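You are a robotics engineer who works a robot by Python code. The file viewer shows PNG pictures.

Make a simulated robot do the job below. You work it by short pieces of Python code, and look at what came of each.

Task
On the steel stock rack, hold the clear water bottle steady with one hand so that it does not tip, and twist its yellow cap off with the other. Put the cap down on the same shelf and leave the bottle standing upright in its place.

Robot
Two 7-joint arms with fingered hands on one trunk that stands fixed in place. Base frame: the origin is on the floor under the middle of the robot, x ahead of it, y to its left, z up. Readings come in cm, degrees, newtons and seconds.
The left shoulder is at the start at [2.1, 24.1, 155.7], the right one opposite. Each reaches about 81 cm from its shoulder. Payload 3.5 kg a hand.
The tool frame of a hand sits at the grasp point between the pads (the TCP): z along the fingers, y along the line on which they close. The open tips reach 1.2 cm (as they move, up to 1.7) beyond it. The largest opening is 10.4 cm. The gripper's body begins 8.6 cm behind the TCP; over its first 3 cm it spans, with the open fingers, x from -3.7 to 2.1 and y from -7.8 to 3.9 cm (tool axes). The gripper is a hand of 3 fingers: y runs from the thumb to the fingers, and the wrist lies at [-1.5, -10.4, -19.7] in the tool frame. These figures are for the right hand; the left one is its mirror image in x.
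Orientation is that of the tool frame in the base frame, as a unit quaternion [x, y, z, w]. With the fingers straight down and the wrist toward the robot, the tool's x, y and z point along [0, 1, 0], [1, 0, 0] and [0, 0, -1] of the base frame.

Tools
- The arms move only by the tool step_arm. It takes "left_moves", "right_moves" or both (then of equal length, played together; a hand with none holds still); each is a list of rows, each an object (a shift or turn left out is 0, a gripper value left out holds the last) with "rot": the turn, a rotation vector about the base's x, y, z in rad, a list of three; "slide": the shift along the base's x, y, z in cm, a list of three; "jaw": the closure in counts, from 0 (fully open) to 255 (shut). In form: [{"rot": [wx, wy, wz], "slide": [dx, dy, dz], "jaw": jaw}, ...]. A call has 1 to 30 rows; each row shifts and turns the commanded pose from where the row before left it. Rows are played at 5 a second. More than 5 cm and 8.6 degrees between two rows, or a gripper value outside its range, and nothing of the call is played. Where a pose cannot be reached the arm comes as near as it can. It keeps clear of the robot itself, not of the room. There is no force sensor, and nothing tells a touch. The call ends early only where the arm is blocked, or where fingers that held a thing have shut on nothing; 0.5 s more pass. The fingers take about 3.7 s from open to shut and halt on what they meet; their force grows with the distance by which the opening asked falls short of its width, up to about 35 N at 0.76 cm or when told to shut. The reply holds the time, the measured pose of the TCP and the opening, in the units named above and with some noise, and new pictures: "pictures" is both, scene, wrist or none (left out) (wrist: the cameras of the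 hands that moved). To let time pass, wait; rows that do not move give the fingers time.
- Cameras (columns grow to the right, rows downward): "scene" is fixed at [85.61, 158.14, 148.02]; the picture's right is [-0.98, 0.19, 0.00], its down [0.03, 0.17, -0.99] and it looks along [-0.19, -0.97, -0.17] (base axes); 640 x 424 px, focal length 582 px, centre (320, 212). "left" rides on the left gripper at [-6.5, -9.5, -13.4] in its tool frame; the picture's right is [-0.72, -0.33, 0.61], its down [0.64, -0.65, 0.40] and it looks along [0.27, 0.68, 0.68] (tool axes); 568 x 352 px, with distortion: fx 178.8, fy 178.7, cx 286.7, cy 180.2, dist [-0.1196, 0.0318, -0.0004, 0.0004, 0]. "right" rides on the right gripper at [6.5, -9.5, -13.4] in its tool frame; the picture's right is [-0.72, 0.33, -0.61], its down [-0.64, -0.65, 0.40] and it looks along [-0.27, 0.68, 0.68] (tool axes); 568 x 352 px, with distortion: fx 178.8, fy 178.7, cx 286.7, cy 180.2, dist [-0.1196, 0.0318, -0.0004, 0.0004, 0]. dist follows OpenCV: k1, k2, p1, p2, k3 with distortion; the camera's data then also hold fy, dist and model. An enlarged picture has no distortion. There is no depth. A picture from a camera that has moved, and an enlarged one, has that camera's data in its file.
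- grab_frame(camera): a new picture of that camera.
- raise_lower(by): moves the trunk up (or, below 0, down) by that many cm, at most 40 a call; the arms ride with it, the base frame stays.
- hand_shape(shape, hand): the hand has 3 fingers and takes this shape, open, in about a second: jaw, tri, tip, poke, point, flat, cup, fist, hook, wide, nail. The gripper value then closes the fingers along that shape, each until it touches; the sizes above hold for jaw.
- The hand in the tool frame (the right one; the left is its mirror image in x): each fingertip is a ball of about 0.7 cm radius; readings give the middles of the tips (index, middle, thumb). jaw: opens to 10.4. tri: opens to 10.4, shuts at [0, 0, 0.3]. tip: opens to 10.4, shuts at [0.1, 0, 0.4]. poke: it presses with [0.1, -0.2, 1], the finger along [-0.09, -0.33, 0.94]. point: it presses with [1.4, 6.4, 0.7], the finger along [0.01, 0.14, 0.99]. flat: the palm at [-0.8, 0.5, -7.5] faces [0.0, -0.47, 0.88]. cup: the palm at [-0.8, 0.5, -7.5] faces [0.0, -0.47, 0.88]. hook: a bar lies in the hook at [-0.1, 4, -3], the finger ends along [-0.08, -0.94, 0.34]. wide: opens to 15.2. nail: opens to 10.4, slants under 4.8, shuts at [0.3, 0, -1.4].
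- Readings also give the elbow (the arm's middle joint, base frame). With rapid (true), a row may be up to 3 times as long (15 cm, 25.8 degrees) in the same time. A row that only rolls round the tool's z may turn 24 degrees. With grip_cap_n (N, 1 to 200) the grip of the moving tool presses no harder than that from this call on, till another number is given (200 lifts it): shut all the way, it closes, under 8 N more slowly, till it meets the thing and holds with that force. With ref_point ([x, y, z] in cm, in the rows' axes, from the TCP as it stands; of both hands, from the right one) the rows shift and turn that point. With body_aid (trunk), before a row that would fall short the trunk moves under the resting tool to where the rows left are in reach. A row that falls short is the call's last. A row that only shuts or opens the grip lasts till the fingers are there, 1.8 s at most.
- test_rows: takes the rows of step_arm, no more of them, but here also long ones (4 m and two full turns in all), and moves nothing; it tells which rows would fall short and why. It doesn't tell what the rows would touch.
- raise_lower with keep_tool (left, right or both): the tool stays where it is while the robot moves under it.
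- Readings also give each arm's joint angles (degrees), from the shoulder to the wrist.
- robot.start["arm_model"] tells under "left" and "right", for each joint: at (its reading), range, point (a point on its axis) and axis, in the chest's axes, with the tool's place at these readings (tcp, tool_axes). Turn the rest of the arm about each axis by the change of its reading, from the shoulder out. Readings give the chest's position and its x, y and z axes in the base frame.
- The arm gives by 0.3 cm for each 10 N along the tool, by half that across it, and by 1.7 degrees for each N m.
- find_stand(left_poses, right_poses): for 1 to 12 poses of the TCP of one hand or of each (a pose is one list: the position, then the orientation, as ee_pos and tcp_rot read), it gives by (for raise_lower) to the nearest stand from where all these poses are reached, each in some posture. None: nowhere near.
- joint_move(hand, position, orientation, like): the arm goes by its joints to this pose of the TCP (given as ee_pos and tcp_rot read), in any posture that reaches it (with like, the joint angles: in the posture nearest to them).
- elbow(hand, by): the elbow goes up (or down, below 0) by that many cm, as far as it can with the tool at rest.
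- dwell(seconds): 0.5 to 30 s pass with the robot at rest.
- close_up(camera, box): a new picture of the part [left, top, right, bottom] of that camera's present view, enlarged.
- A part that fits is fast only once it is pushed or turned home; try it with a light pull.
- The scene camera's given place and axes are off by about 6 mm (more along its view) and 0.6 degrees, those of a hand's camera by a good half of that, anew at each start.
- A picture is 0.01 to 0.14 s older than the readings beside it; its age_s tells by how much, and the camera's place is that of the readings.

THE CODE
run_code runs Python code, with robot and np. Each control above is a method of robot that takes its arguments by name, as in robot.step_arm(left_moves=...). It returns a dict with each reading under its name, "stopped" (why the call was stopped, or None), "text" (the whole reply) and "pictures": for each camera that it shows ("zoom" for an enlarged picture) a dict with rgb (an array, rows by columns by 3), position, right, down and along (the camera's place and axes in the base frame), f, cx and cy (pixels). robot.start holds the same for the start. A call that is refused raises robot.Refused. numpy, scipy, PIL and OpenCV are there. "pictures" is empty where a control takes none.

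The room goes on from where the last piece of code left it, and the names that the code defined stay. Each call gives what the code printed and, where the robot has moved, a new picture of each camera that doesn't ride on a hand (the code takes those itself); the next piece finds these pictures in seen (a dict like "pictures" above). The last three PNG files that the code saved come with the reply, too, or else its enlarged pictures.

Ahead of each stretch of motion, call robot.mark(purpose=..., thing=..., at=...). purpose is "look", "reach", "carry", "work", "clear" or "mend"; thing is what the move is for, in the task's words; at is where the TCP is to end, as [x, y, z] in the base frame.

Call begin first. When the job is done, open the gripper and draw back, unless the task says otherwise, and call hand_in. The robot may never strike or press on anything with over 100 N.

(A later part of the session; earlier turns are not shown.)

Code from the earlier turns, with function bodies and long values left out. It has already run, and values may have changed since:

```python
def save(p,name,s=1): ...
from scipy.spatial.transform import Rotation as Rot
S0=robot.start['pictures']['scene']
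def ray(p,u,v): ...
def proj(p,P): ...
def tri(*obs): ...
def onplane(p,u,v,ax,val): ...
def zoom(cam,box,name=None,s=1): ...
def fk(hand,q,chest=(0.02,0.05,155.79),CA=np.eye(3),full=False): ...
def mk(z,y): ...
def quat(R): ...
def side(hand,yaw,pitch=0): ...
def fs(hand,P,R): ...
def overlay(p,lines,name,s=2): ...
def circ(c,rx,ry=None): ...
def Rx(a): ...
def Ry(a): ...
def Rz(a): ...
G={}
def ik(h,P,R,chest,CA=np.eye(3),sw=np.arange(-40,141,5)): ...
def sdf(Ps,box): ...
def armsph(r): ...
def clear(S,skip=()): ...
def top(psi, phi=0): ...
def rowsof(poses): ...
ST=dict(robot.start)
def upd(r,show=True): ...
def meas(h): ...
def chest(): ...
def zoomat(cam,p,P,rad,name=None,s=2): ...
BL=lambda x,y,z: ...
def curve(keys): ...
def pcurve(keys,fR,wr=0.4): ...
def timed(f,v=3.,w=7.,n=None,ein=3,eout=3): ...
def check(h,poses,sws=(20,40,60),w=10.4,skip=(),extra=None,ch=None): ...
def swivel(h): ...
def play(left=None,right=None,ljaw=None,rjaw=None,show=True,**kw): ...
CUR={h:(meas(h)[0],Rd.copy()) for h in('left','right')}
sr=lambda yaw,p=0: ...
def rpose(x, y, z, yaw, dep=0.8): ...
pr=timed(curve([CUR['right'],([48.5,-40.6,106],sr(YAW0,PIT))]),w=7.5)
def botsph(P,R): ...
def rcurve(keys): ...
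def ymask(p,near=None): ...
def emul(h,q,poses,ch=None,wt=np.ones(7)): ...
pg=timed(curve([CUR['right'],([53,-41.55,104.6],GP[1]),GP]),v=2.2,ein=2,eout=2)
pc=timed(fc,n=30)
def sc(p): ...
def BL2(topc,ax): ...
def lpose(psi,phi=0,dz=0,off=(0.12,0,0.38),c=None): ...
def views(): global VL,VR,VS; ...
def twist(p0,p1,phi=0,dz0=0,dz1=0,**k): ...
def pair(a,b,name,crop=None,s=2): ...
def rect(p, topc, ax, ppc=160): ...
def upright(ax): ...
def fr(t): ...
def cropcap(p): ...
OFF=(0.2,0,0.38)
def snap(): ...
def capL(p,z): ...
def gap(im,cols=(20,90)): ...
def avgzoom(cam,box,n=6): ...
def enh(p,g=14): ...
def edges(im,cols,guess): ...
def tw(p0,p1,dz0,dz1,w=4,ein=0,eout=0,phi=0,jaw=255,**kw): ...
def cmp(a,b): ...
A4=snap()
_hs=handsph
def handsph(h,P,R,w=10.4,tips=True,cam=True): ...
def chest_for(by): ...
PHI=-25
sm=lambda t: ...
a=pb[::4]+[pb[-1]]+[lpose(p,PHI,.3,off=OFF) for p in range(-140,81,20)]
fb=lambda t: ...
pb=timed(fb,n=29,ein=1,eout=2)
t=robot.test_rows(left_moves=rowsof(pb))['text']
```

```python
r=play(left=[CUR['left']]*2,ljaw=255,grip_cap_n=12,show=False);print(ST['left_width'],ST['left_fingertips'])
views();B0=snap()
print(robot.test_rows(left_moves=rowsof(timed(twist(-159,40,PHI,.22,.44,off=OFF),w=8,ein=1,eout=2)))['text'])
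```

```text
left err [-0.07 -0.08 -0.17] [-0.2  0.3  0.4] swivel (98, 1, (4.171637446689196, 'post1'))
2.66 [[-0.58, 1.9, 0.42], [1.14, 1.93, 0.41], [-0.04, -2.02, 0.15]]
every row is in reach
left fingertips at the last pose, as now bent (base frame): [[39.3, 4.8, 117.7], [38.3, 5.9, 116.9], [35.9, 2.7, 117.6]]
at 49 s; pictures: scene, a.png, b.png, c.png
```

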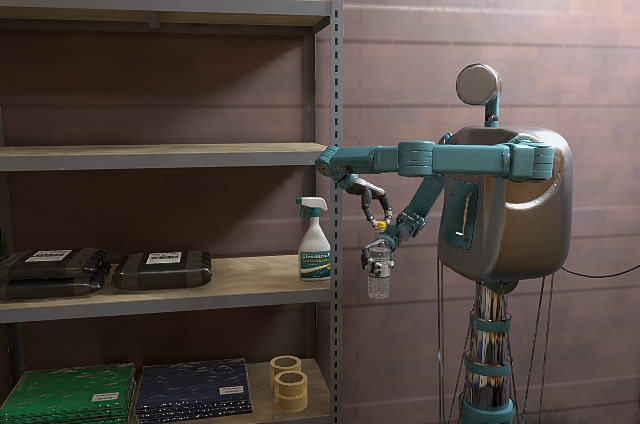

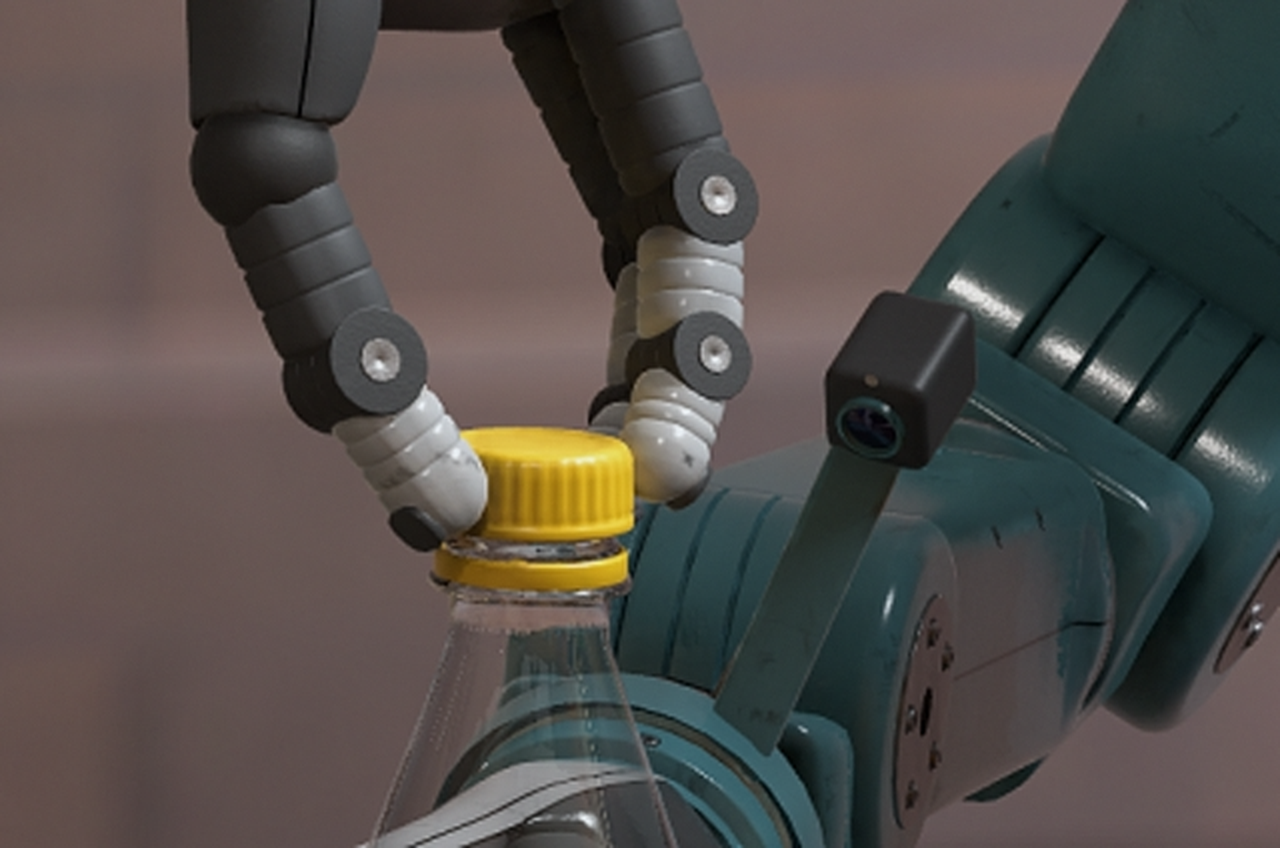

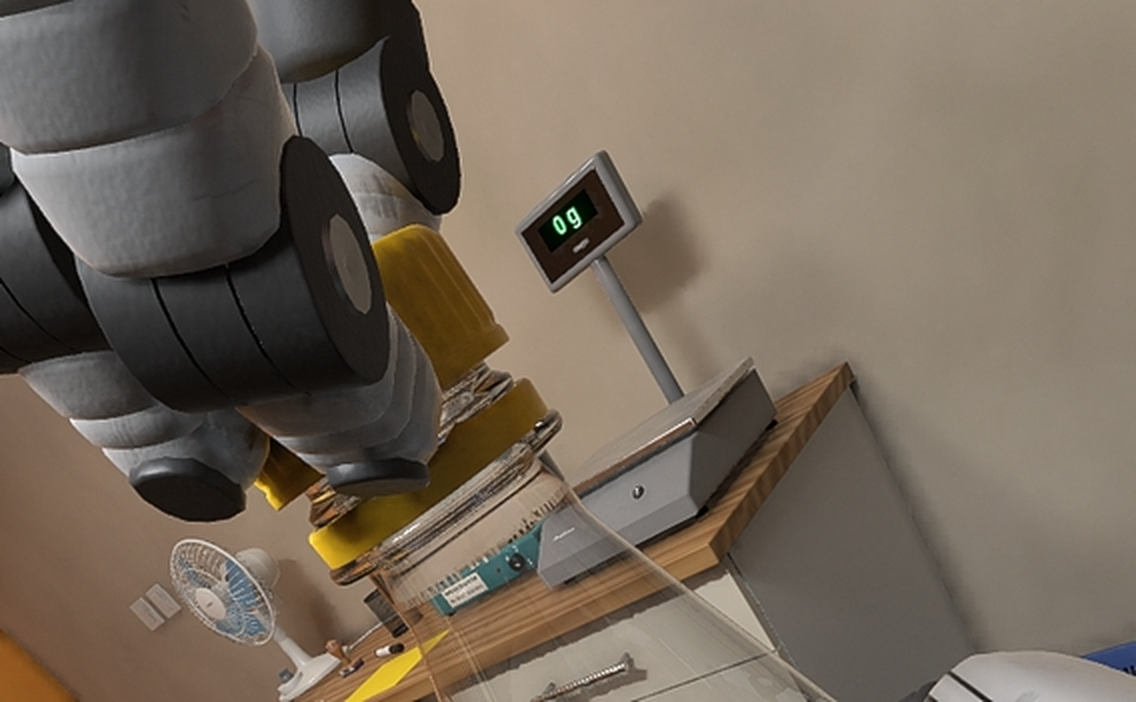

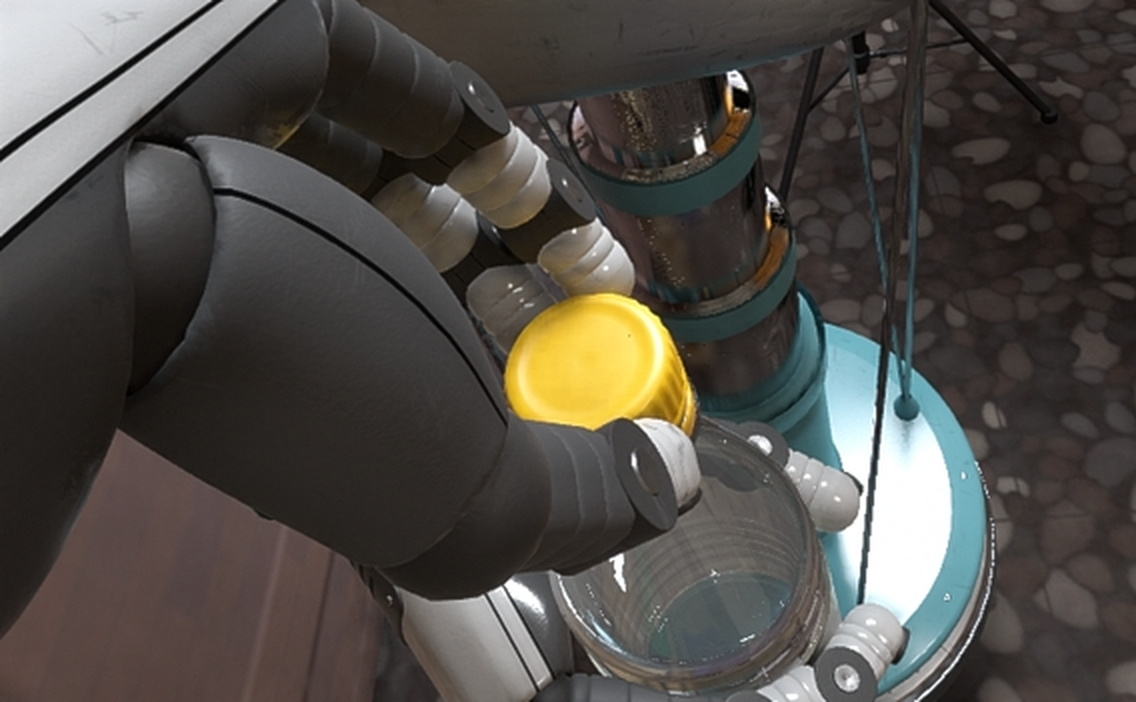

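```python
r=tw(-159,-25,.22,.38,w=8,ein=2,eout=1,phi=PHI)
B1=snap();cmp(B0,B1);pair(A4[1],B1[1],'b.png',(100,468))
```

```text
left err [-0.11 -0.03 -0.06] [0.  0.1 0.1] swivel (112, 1, (25.57554057451703, 'post1'))
2.48 [[-0.73, 1.71, 0.43], [1.04, 1.77, 0.31], [-0.05, -2.06, 0.26]] [[0.61, 1.62, 0.13], [-1.02, 1.53, 0.07], [-0.04, -1.95, -0.08]] [37.1, 7.78, 105.6] 53.4
at 53 s; pictures: scene, a.png, c.png, b.png
```

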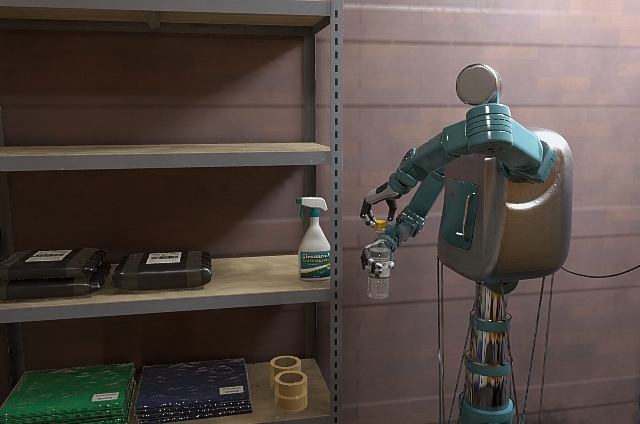

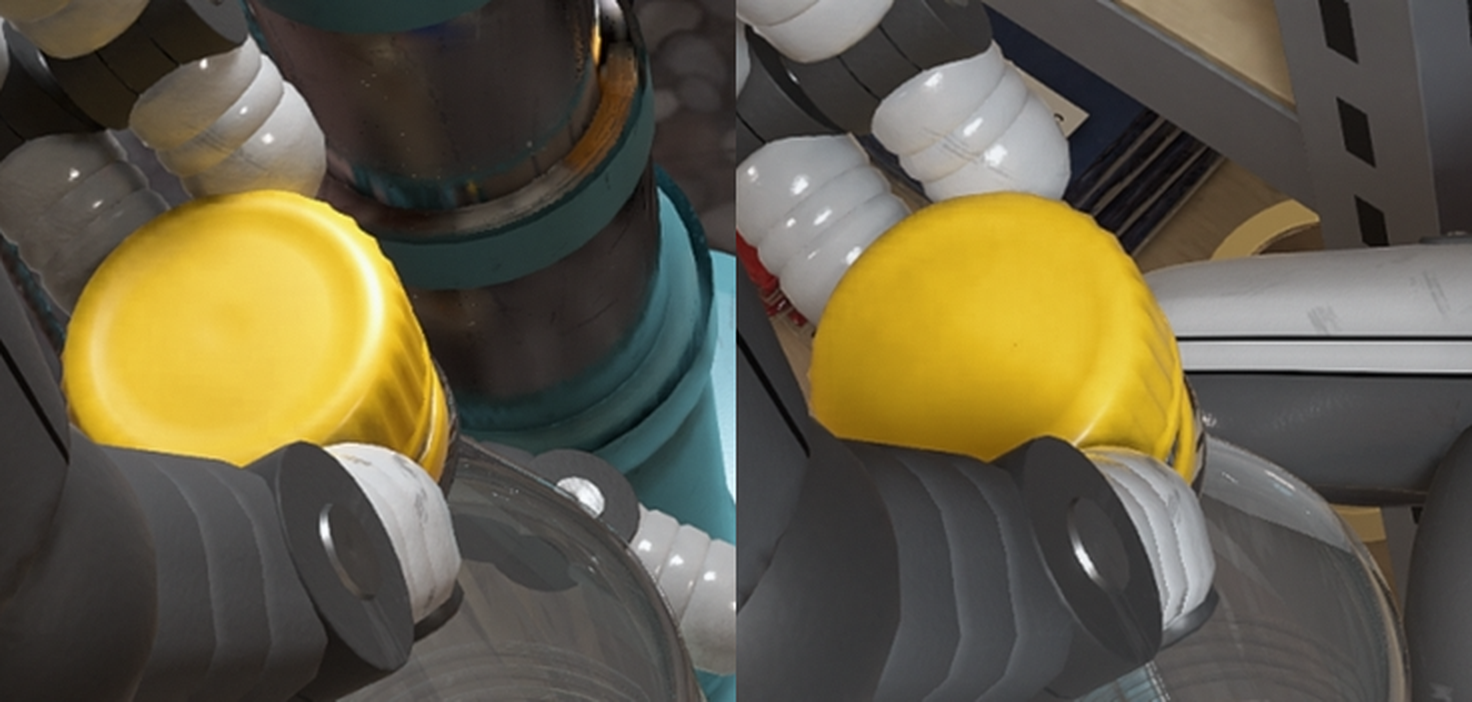

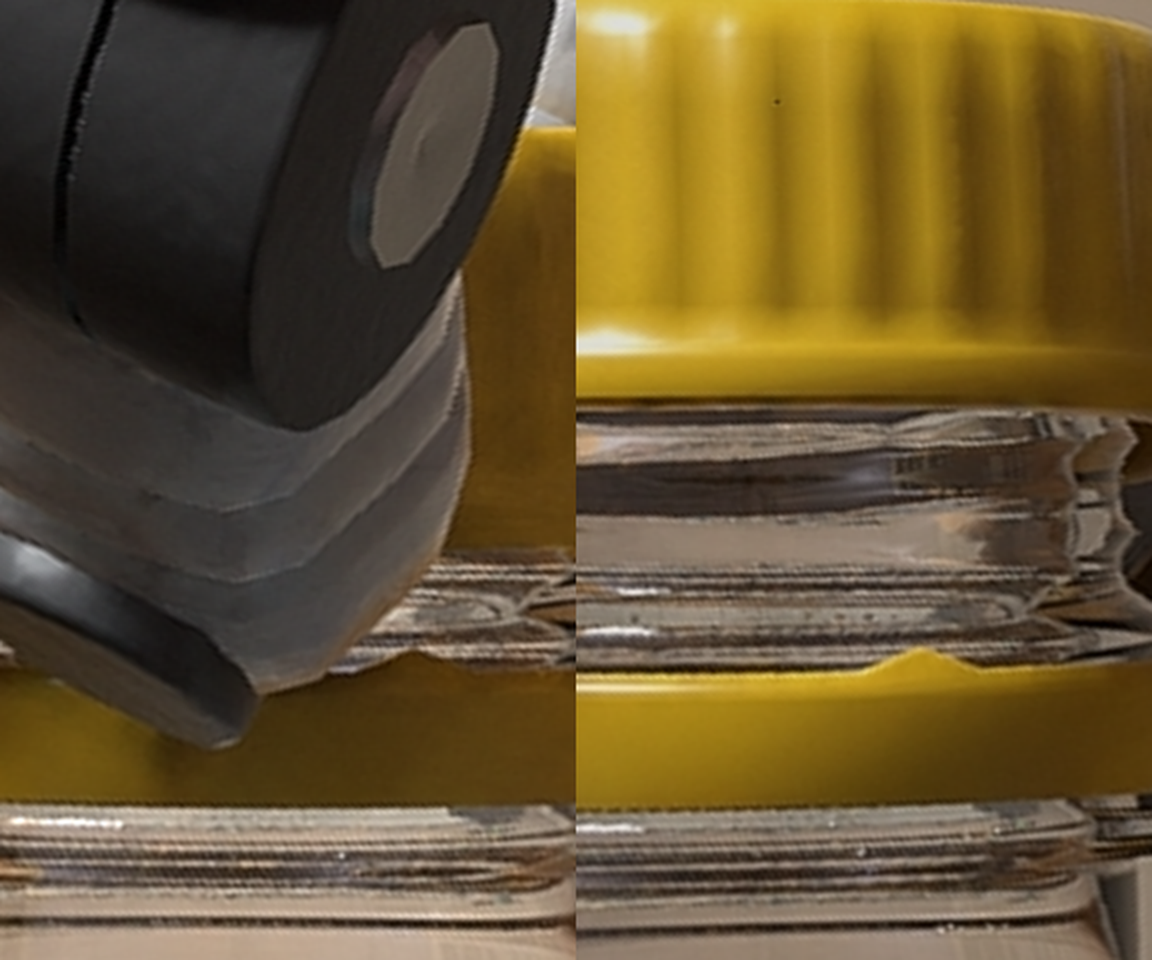

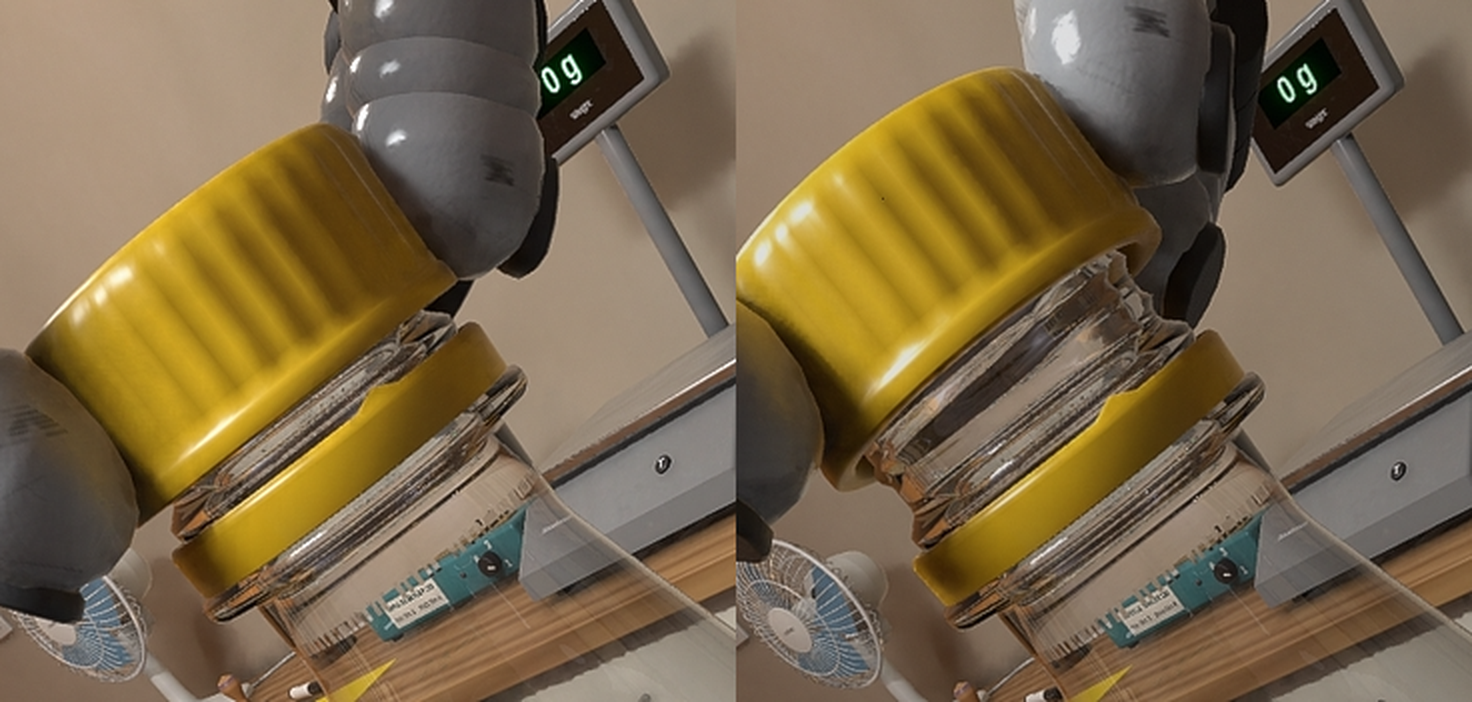

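```python
p=[lpose(-25+5*min(1,d),PHI,.38+d,off=OFF) for d in (0,.2,.5,1.0,1.7,2.4,2.9)]
robot.mark(purpose='carry',thing='yellow cap',at=p[-1][0].round(1).tolist())
r=play(left=p,ljaw=255)
views();B2=snap();pair(B1[0],B2[0],'c.png',(100,468));VR=zoom('right',[130,10,310,150],'b.png',2)
```

```text
time_s: 54.9
left_ee_pos: [37.47, 4.19, 120.45]
left_tcp_rot: [0.8, 0.559, -0.176, 0.125]
left_width: 2.46
left_shape: jaw
left_fingertips: [[-0.73, 1.71, 0.43], [1.11, 1.93, 0.38], [-0.05, -2.06, 0.26]]
left_joint angles: [120.5, 43.4, -116.6, 132.9, 63.9, -39.7, 93.7]
left_elbow: [24.76, 42.83, 145.79]
right_ee_pos: [37.08, 7.75, 105.59]
right_tcp_rot: [0.545, 0.585, 0.393, -0.454]
right_width: 3.14
right_shape: jaw
right_fingertips: [[0.61, 1.62, 0.13], [-1.02, 1.53, 0.07], [-0.01, -1.85, 0.01]]
right_joint angles: [19.7, 27.5, -56.8, 110.4, 24.9, -20.2, 86.6]
right_elbow: [13.3, -35.94, 109.59]
left joints allow a turn about the tool's z of: [20.0, -150.0]
trunk travel left (down, up): [-45.1, 30.3]
chest position: [1.49, -0.06, 135.84]
chest axes: [[0.9993, 0.0, -0.0383], [0.0, 1.0, 0.0], [0.0383, 0.0, 0.9993]]
left err [-0.07  0.16 -0.18] [-0.  -0.2 -0.1] swivel (110, 1, (25.77098858867075, 'post1'))
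at 55 s; pictures: scene, a.png, c.png, b.png
```

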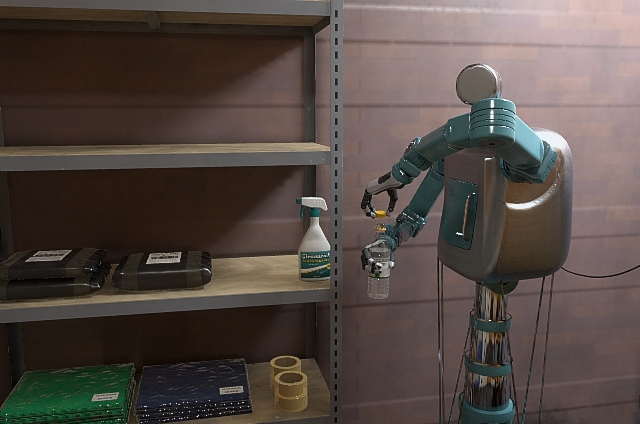

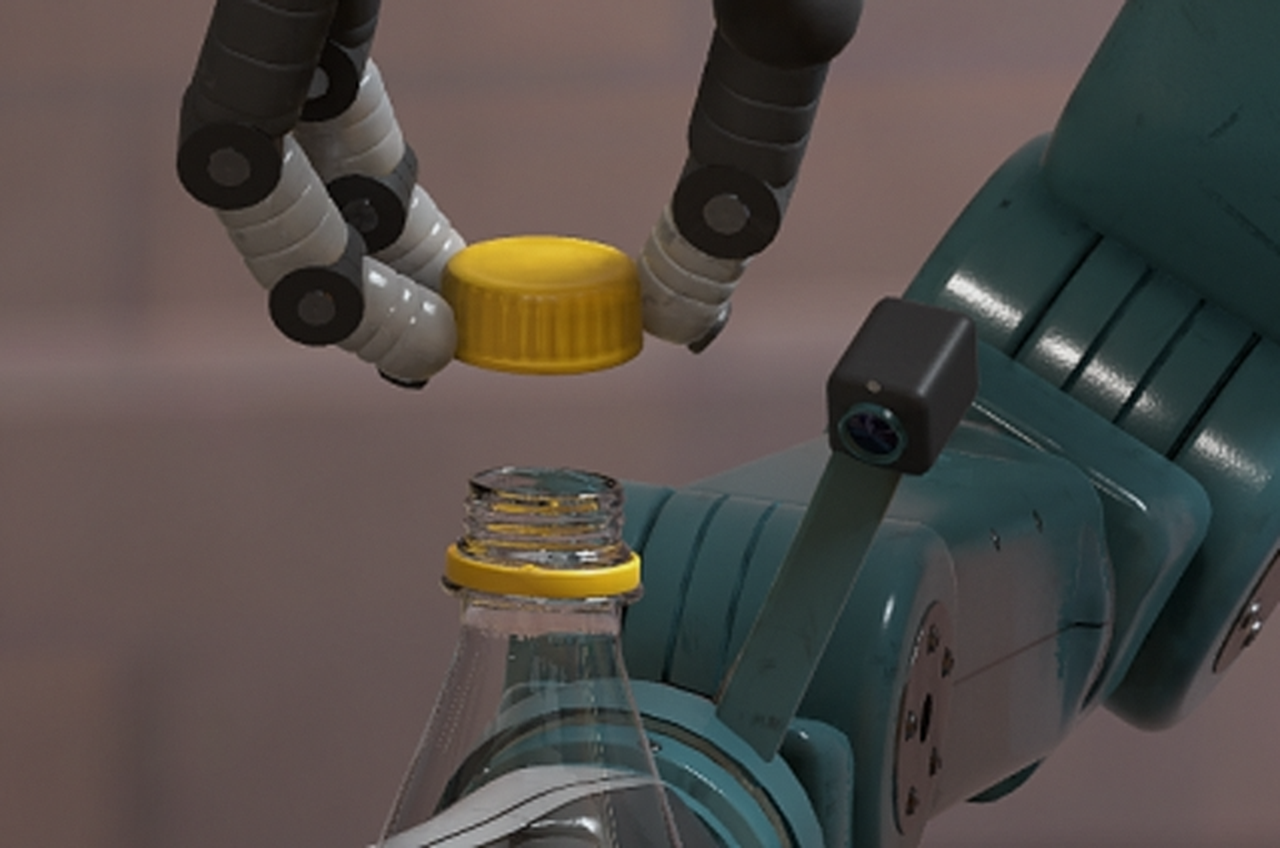

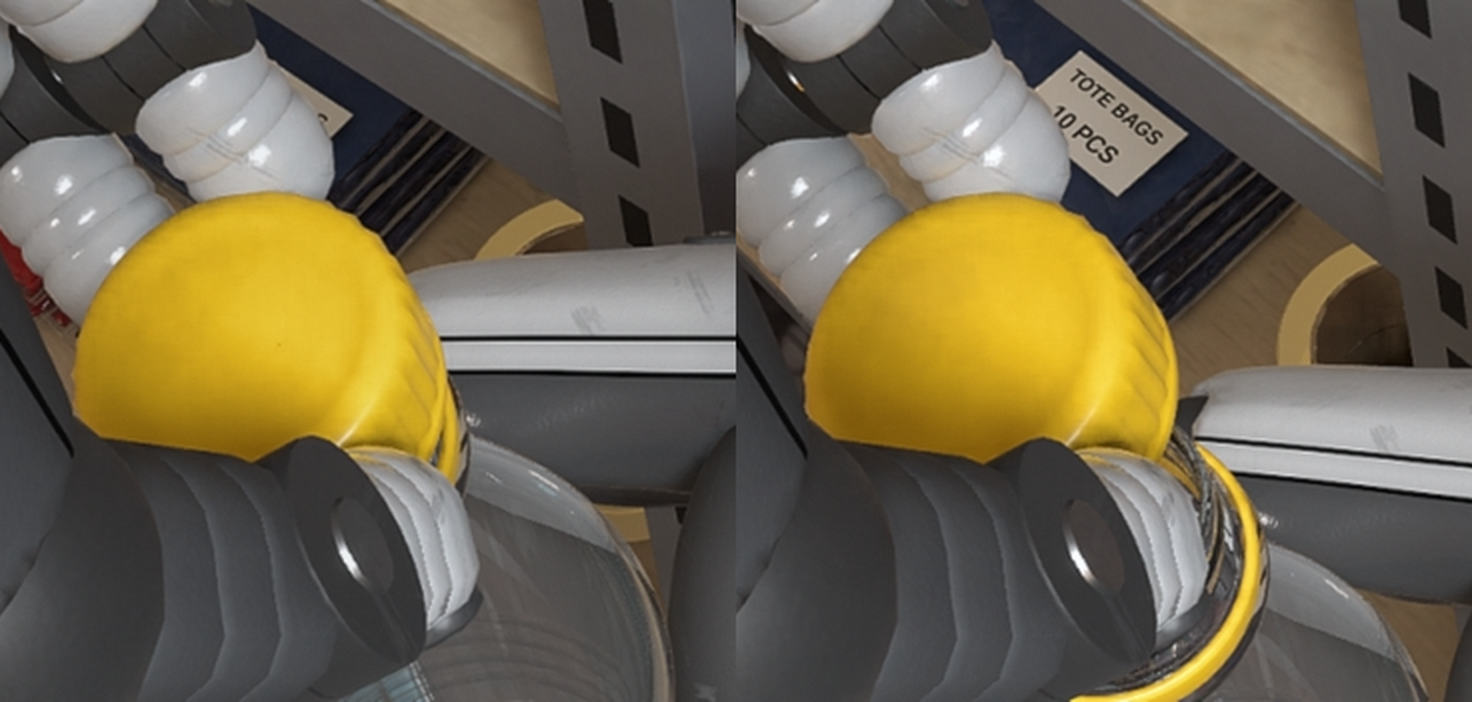

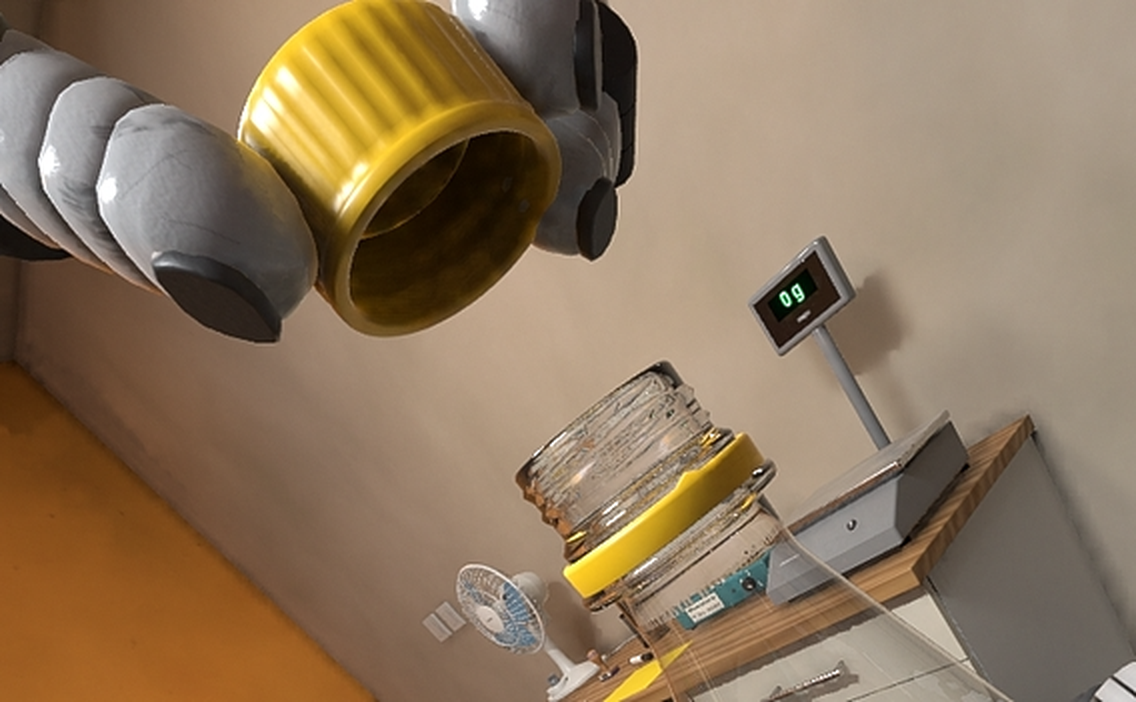

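```python
def sw_of(h,q,pose,ch=None):
    c0,CA=ch or chest();rs=ik(h,*pose,c0,CA,sw=np.arange(-80,161,2))
    b=min(rs,key=lambda r:np.abs(r['q'][:4]-q[:4]).sum());return int(b['sw'])
cases=[('right',[3.8,31.5,31.2,137.0,44.7,-108.6,5.1],pr,-10),('right',[0.1,-2.3,13.6,117.6,-32.0,-54.8,100.6],pg,8),('right',[13.3,12.6,0.9,94.5,-33.9,-56.1,120.5],pc,58),
('left',[94.1,11.7,-90.1,77.3,126.3,-104.8,-109.4],[lpose(p) for p in np.linspace(-180,-95,10)],95),
('left',[100.7,36.5,-92.5,108.4,116.9,-58.4,-34.1],[lpose(p) for p in np.linspace(-100,-25,10)],104),
('left',[116.7,-0.3,-109.9,103.2,98.8,-101.8,160.9],pb,98),
('left',[94.6,-0.8,-97.1,57.2,131.0,-112.8,-86.8],[lpose(p,PHI) for p in np.linspace(-159,-25,15)],112)]
for h,q,ps,s in cases:
    o=emul(h,q,ps);print(h,s,[sw_of(h,o[i][0],ps[i+1]) for i in (0,len(o)//3,2*len(o)//3,len(o)-1)])
LB3=zoomat('scene',S0,[37,5,108],50);ZR15=zoom('right',[170,40,360,320])
BT=np.array([37.53,4.15,117.6]);BA=[0.0,0.0,21.7]
overlay(sc(LB3),BL2(BT,BA),'a.png');overlay(ZR15,BL2(BT,BA),'b.png');ZL6=zoom('left',[250,180,390,320]);overlay(ZL6,BL2(BT,BA),'c.png')
```

```text
right -10 [20, -6, -34, -50]
right 8 [-10, -10, -10, -10]
right 58 [8, 26, 60, 58]
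left 95 [90, 90, 92, 96]
left 104 [96, 102, 102, 102]
left 98 [118, 114, 96, 98]
left 112 [98, 96, 104, 114]
at 55 s; pictures: a.png, b.png, c.png
```

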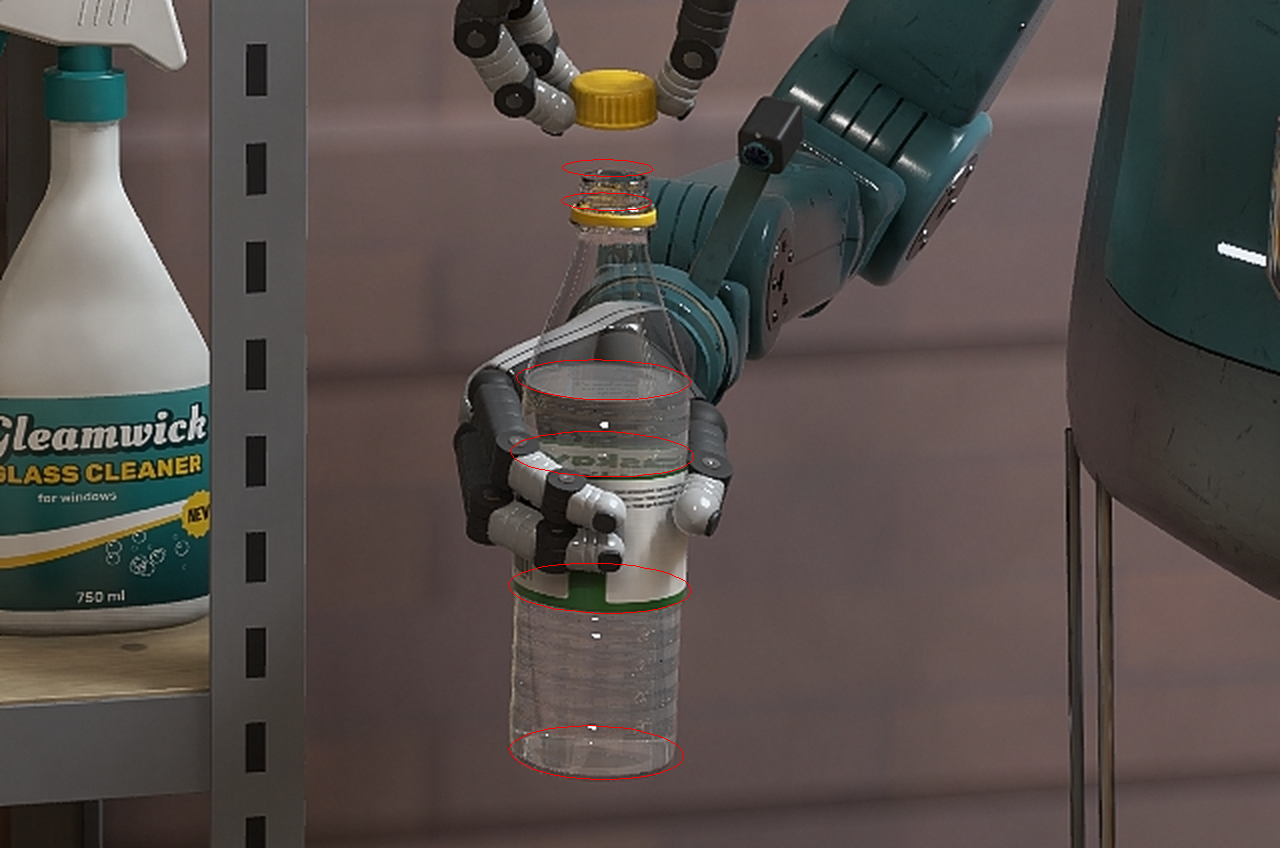

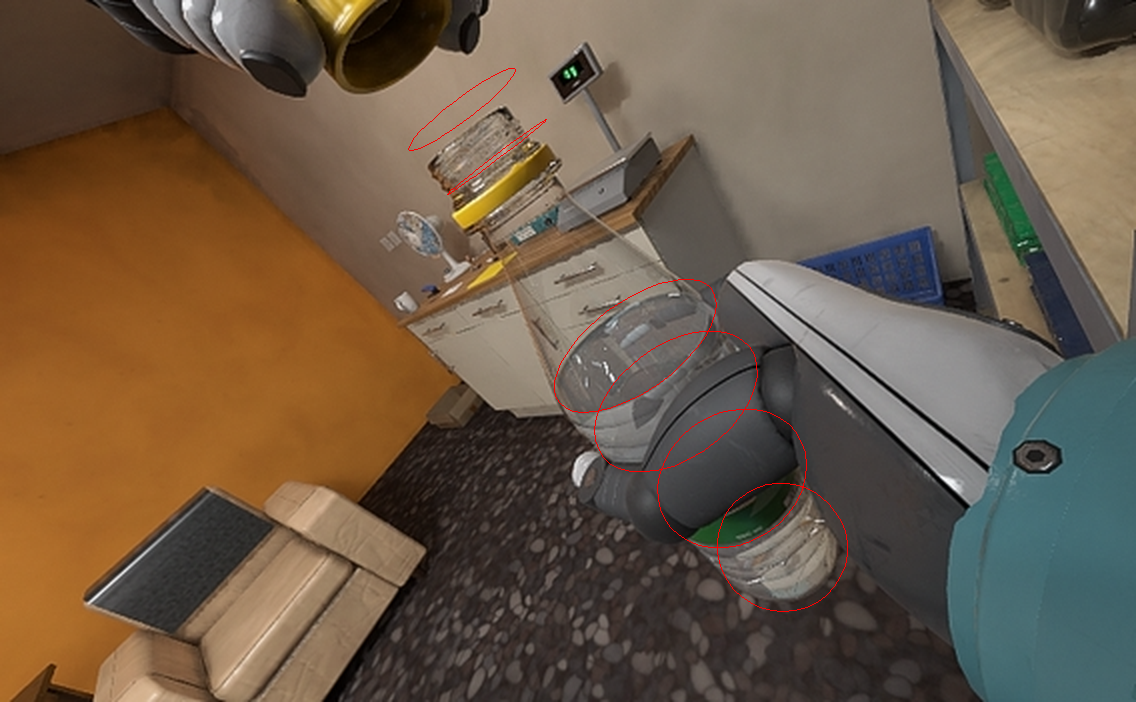

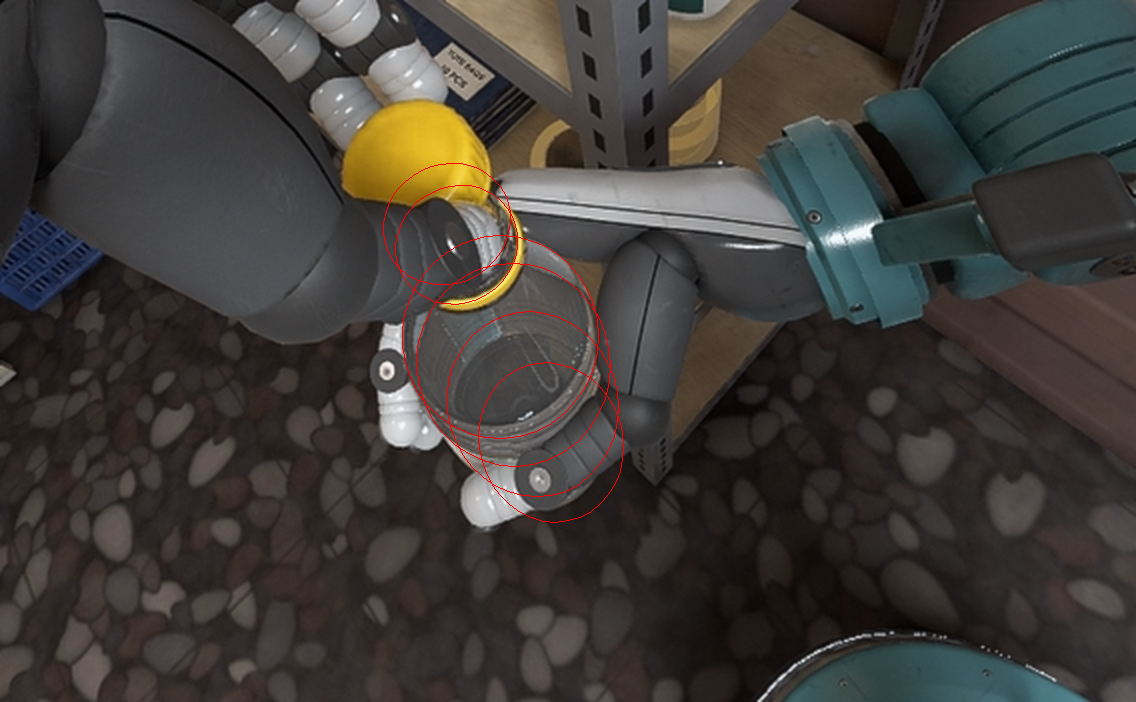

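```python
BT=np.array([37.42,4.2,117.55]);BA=np.array([-0.2,-0.1,21.7]);BA/=np.linalg.norm(BA)
RERR=np.array([37.1,7.75,105.6])-CUR['right'][0];print(RERR)
BASE=BT-BA*21.9
RP0,RR0=CUR['right'];Qu=upright(BA).as_rotvec()
def rp(x,y,z,dyaw,u=1):
    M=Rz(np.radians(dyaw))@Rot.from_rotvec(Qu*u).as_matrix()
    return np.array([x,y,z])+M@(RP0+RERR-BASE)-RERR,M@RR0
BOFF=RR0.T@(BASE-RP0-RERR);BAX=RR0.T@BA
def botsph(P,R):
    return np.array([np.r_[P+R@(BOFF+BAX*k),r_] for k,r_ in((3.2,3.2),(7,3.3),(11,3.3),(14,3.2),(20,1.7))])
def rcurve2(keys):
    f=pcurve(keys,lambda a:a)
    def g(t): p,a=f(t);return rp(*p,a,min(1,3*t))
    return g
HOME=np.array([56.0,-41.4,94.4])
def body(r,c0,CA):
    S=armsph(r);L=(S[:,:3]-c0)@CA
    return float((sdf(L,([-11,-12,-31],[8,12,5]))-4.5-S[:,3]).min())
def sim(h,q,poses,ch=None,w=10.4,extra=None,skip=(),verbose=True):
    c0,CA=ch or chest();o=emul(h,q,poses,ch);mins={}
    for i,((q,E),(P,R)) in enumerate(zip(o,poses[1:])):
        _,_,pts,axs=fk(h,q,c0,CA,True);r=dict(S=pts[1],E=pts[3],W=pts[5],a4=axs[3],a6=axs[5])
        hs=handsph(h,P,R,w)
        if extra: hs=np.r_[hs,extra(P,R)]
        ca,chd,cb=clear(armsph(r)),clear(hs,skip),body(r,c0,CA);g=G[h]['rng'];mg=min((q-g[:,0]).min(),(g[:,1]-q).min())
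        for k,v in (('arm '+ca[1],ca[0]),('hand '+chd[1],chd[0]),('body',cb),('mg',mg)): mins[k]=round(float(min(mins.get(k,99),v)),1)
        if verbose: print(i+1,P.round(1),q.round(0),'E',E.round(0),'W',r['W'].round(0),f'arm {ca[0]:.1f} {ca[1]} hand {chd[0]:.1f} {chd[1]} body {cb:.1f}')
    return q,mins
paths=dict(
 a=[[*BASE,0],[35,-15,96,-15],[37,-30,96.3,-55],[46,-39,96.3,-93],[56,-41.4,96,-99]],
 b=[[*BASE,0],[36,-9,96,-30],[37,-22,96.3,-65],[44,-36,96.3,-99],[56,-41.4,96,-102]],
 c=[[*BASE,0],[36.5,-11,96,-25],[38,-25,96.3,-65],[45,-37.5,96.3,-99],[56,-41.4,96,-102]])
c0,CA=chest()
for k,keys in paths.items():
    ps=timed(rcurve2(keys),n=30)
    for sw in (60,45,30):
        q=[r for r in ik('right',*ps[0],c0,CA,sw=[sw]) if r['fl']==1][0]['q']
        q,m=sim('right',q,ps,w=6,extra=botsph,skip=('shelf',),verbose=False);print(k,sw,q.round(0),sw_of('right',q,ps[-1]),m)
print('outbound',sim('right',cases[2][1],pc,w=6,skip=('shelf',),verbose=False))
```

```text
[ 0.08183262  0.13924881 -0.33450547]
a 60 [ 23. -17.  33.  89. -49. -25. 107.] -36 {'arm post1': 11.2, 'hand post1': 3.8, 'body': -6.5, 'mg': 5.8, 'arm wall': 2.0, 'hand spray': 4.7, 'arm spray': 3.7, 'hand post2': 4.3}
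a 45 [ 32. -26.  49.  89. -35. -16.  79.] -54 {'arm post1': 11.4, 'hand post1': 3.8, 'body': -10.3, 'mg': -3.8, 'arm wall': 3.3, 'hand spray': 4.7, 'arm spray': 3.9, 'hand post2': 4.3}
a 30 [ 35. -29.  55.  89. -25. -14.  65.] -60 {'arm post1': 11.8, 'hand post1': 3.8, 'body': -11.0, 'mg': -7.1, 'arm wall': 6.8, 'hand spray': 4.7, 'arm spray': 4.2, 'hand post2': 4.3}
b 60 [ 24. -18.  32.  88. -59. -26. 116.] -36 {'arm post1': 11.5, 'hand post1': 2.8, 'body': -12.3, 'mg': -3.6, 'arm wall': 12.3, 'hand spray': 3.5, 'arm spray': 2.8, 'hand post2': 4.8}
b 45 [ 36. -29.  55.  88. -43. -12.  82.] -60 {'arm post1': 11.7, 'hand post1': 2.8, 'body': -15.7, 'mg': -15.7, 'arm wall': 16.3, 'hand spray': 3.5, 'arm spray': 3.0, 'hand post2': 4.8}
b 30 [ 40. -31.  62.  88. -29.  -9.  63.] -66 {'arm post1': 12.0, 'hand post1': 2.8, 'body': -16.4, 'mg': -19.9, 'hand spray': 3.5, 'arm spray': 3.5, 'hand post2': 4.8}
c 60 [ 24. -17.  32.  88. -59. -27. 116.] -36 {'arm post1': 11.4, 'hand post1': 2.6, 'body': -10.3, 'mg': 0.4, 'arm wall': 9.2, 'hand spray': 2.7, 'arm spray': 2.8, 'hand post2': 4.5}
c 45 [ 36. -29.  55.  88. -44. -12.  83.] -60 {'arm post1': 11.6, 'hand post1': 2.6, 'body': -13.7, 'mg': -11.8, 'arm wall': 12.8, 'hand spray': 2.7, 'arm spray': 3.0, 'hand post2': 4.5}
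c 30 [ 40. -31.  61.  88. -30. -10.  65.] -66 {'arm post1': 11.9, 'hand post1': 2.6, 'body': -14.7, 'mg': -16.2, 'arm wall': 16.9, 'hand spray': 2.7, 'arm spray': 3.4, 'hand post2': 4.5}
outbound (array([ 21.67726298,  25.77851978, -57.11248075, 116.2001695 ,
        16.94003216, -37.86808647,  85.88526121]), {'arm spray': 6.4, 'hand post2': 3.8, 'body': 6.1, 'mg': 8.7, 'arm wall': 0.6, 'hand spray': 6.1, 'hand post1': 4.2, 'arm post1': 11.5})
at 55 s; pictures: none, as the robot has not moved
```

```python
keys=[[*BASE,0],[34.7,-12,96,-20],[36.5,-27,96.3,-58],[45.5,-38.5,96.3,-95],[56,-41.4,96,-100]]
ps=timed(rcurve2(keys),n=30)
q,m=sim('right',ST['right_joint angles'],ps,w=6,extra=botsph,skip=('shelf',));print(m)
fl2=pcurve([[*CUR['left'][0],-20,PHI],[44,5,121,-22,-20],[55,0,104,-25,-16]],top)
pl2=timed(fl2,n=24);pl2=[pl2[0]]*6+pl2
ql,m=sim('left',ST['left_joint angles'],pl2[6:],w=3,verbose=False);print(ql.round(0),m)
print(robot.test_rows(right_moves=rowsof(ps),left_moves=rowsof(pl2))['text'])
for x in (62,64,66,68):
    print(x,[(psi,fs('left',[x,-14.5,95.6],top(psi,-15)),robot.find_stand(left_poses=[[x,-14.5,95.6]+quat(top(psi,-15))],right_poses=[ps[-1][0].tolist()+quat(ps[-1][1])])['by']) for psi in (-40,-30,-20,-10)])
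```

```text
1 [ 36.9   7.  105.9] [ 18.  28. -56. 112.  24. -20.  87.] E [ 13. -36. 110.] W [ 28. -13. 110.] arm 11.4 post1 hand 7.6 post1 body 8.2
2 [ 36.6   5.8 106. ] [ 16.  30. -54. 114.  23. -20.  88.] E [ 12. -37. 110.] W [ 28. -14. 110.] arm 12.1 post1 hand 7.2 post1 body 8.2
3 [ 36.2   4.  106. ] [ 13.  32. -51. 117.  22. -20.  88.] E [ 10. -38. 110.] W [ 27. -16. 110.] arm 10.9 wall hand 6.2 post1 body 8.1
4 [ 35.8   1.5 106.1] [  8.  35. -47. 120.  20. -20.  89.] E [  8. -40. 110.] W [ 25. -18. 110.] arm 9.5 wall hand 5.4 post1 body 7.7
5 [ 35.5  -0.9 106.1] [  3.  37. -43. 123.  19. -19.  91.] E [  6. -41. 111.] W [ 24. -20. 110.] arm 8.3 wall hand 5.2 post1 body 7.2
6 [ 35.3  -3.3 106.2] [ -3.  39. -38. 125.  17. -18.  92.] E [  4. -42. 111.] W [ 23. -21. 111.] arm 7.4 wall hand 4.4 post1 body 7.0
7 [ 35.2  -5.8 106.2] [ -9.  40. -33. 127.  15. -18.  93.] E [  1. -42. 112.] W [ 22. -23. 111.] arm 6.8 wall hand 4.3 post1 body 7.0
8 [ 35.3  -8.1 106.3] [-14.  40. -27. 128.  13. -17.  94.] E [ -1. -42. 112.] W [ 21. -25. 111.] arm 6.5 wall hand 4.5 post1 body 7.3
9 [ 35.6 -10.5 106.3] [-19.  39. -22. 130.  11. -17.  95.] E [ -3. -42. 112.] W [ 20. -26. 111.] arm 6.6 wall hand 4.7 post1 body 7.7
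10 [ 36.  -12.7 106.4] [-23.  37. -17. 130.  10. -17.  96.] E [ -5. -41. 112.] W [ 19. -27. 111.] arm 7.2 wall hand 4.6 post1 body 7.9
11 [ 36.4 -14.8 106.4] [-27.  34. -12. 131.   8. -18.  97.] E [ -6. -40. 112.] W [ 18. -27. 111.] arm 8.3 wall hand 4.7 post1 body 8.1
12 [ 36.9 -16.8 106.5] [-29.  30.  -8. 132.   6. -19.  97.] E [ -8. -39. 112.] W [ 18. -28. 111.] arm 9.7 wall hand 5.4 spray body 8.2
13 [ 37.4 -18.8 106.5] [-31.  26.  -5. 132.   4. -20.  97.] E [ -9. -37. 111.] W [ 18. -28. 111.] arm 11.3 wall hand 5.0 spray body 8.3
14 [ 37.9 -20.8 106.5] [-32.  22.  -2. 132.   2. -21.  98.] E [-10. -35. 111.] W [ 17. -28. 111.] arm 13.1 wall hand 4.6 spray body 8.3
15 [ 38.5 -22.7 106.6] [-32.  17.   1. 133.  -0. -22.  98.] E [-10. -33. 110.] W [ 17. -28. 111.] arm 15.1 wall hand 4.5 spray body 7.3
16 [ 39.1 -24.7 106.6] [-31.  13.   3. 132.  -3. -24.  98.] E [-10. -31. 110.] W [ 17. -28. 111.] arm 17.1 wall hand 5.2 spray body 6.2
17 [ 39.8 -26.6 106.6] [-30.   9.   5. 132.  -5. -25.  98.] E [-10. -29. 109.] W [ 18. -29. 111.] arm 19.2 wall hand 6.4 spray body 4.9
18 [ 40.6 -28.4 106.6] [-28.   4.   7. 131.  -8. -27.  98.] E [ -9. -27. 108.] W [ 19. -28. 111.] arm 21.4 wall hand 6.6 spray body 2.7
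19 [ 41.6 -30.2 106.6] [-25.  -0.   9. 130. -12. -28.  98.] E [ -8. -25. 108.] W [ 20. -28. 111.] arm 21.8 wall hand 5.9 spray body 0.5
20 [ 42.7 -31.9 106.6] [-21.  -4.  11. 128. -15. -29.  98.] E [ -6. -22. 107.] W [ 21. -28. 111.] arm 21.5 spray hand 5.8 spray body -1.7
21 [ 43.9 -33.7 106.6] [-17.  -9.  13. 126. -20. -30.  98.] E [ -4. -20. 107.] W [ 23. -28. 111.] arm 19.7 spray hand 6.2 spray body -3.7
22 [ 45.3 -35.3 106.6] [-12. -12.  16. 123. -24. -31.  99.] E [ -1. -18. 106.] W [ 25. -28. 111.] arm 17.7 spray hand 7.3 spray body -5.5
23 [ 46.9 -37.  106.6] [ -7. -15.  19. 119. -29. -31. 100.] E [  2. -17. 106.] W [ 27. -28. 111.] arm 15.4 spray hand 7.7 post2 body -6.9
24 [ 48.8 -38.4 106.6] [ -1. -17.  22. 115. -34. -31. 101.] E [  5. -16. 107.] W [ 29. -28. 111.] arm 13.0 spray hand 6.3 post2 body -7.6
25 [ 51.  -39.6 106.5] [  5. -18.  24. 110. -37. -30. 102.] E [  7. -16. 107.] W [ 32. -29. 111.] arm 10.6 spray hand 5.3 post2 body -7.7
26 [ 53.3 -40.4 106.5] [ 10. -18.  27. 105. -41. -29. 103.] E [ 10. -16. 107.] W [ 35. -29. 111.] arm 8.2 spray hand 4.6 post2 body -6.3
27 [ 55.7 -41.1 106.4] [ 16. -18.  29.  99. -45. -28. 105.] E [ 13. -16. 108.] W [ 37. -29. 111.] arm 6.0 spray hand 4.3 post2 body -3.9
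28 [ 57.6 -41.5 106.3] [ 20. -18.  31.  94. -49. -26. 107.] E [ 15. -16. 109.] W [ 39. -30. 111.] arm 4.6 spray hand 4.8 post2 body -2.4
29 [ 58.8 -41.6 106.3] [ 22. -18.  32.  91. -51. -25. 109.] E [ 16. -16. 109.] W [ 40. -30. 111.] arm 3.7 spray hand 5.4 post2 body -1.8
30 [ 59.4 -41.7 106.3] [ 24. -17.  33.  89. -52. -25. 110.] E [ 16. -17. 109.] W [ 41. -30. 111.] arm 3.4 spray hand 5.6 spray body -1.6
{'arm post1': 11.4, 'hand post1': 4.3, 'body': -7.7, 'mg': 4.9, 'arm wall': 6.5, 'hand spray': 4.5, 'arm spray': 3.4, 'hand post2': 4.3}
[  96.   16. -123.   78.   79.  -22.   57.] {'arm post1': 16.3, 'hand post1': 10.2, 'body': 8.1, 'mg': 11.9}
every row is in reach
left fingertips at the last pose, as now bent (base frame): [[56.1, -1.4, 103.8], [57.0, 0.1, 103.3], [52.9, 0.8, 103.7]]
right fingertips at the last pose, as now bent (base frame): [[59.7, -43.3, 106.5], [59.2, -43.0, 105.0], [59.7, -39.7, 106.1]]
62 [(-40, -40.0, -40.0), (-30, -40.0, -40.0), (-20, -40.0, -40.0), (-10, -40.0, -40.0)]
64 [(-40, -40.0, -40.0), (-30, -40.0, -40.0), (-20, -40.0, -40.0), (-10, -40.0, -40.0)]
66 [(-40, None, None), (-30, -40.0, -40.0), (-20, -40.0, -40.0), (-10, -40.0, -40.0)]
68 [(-40, None, None), (-30, None, None), (-20, None, None), (-10, None, None)]
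at 55 s; pictures: scene
```

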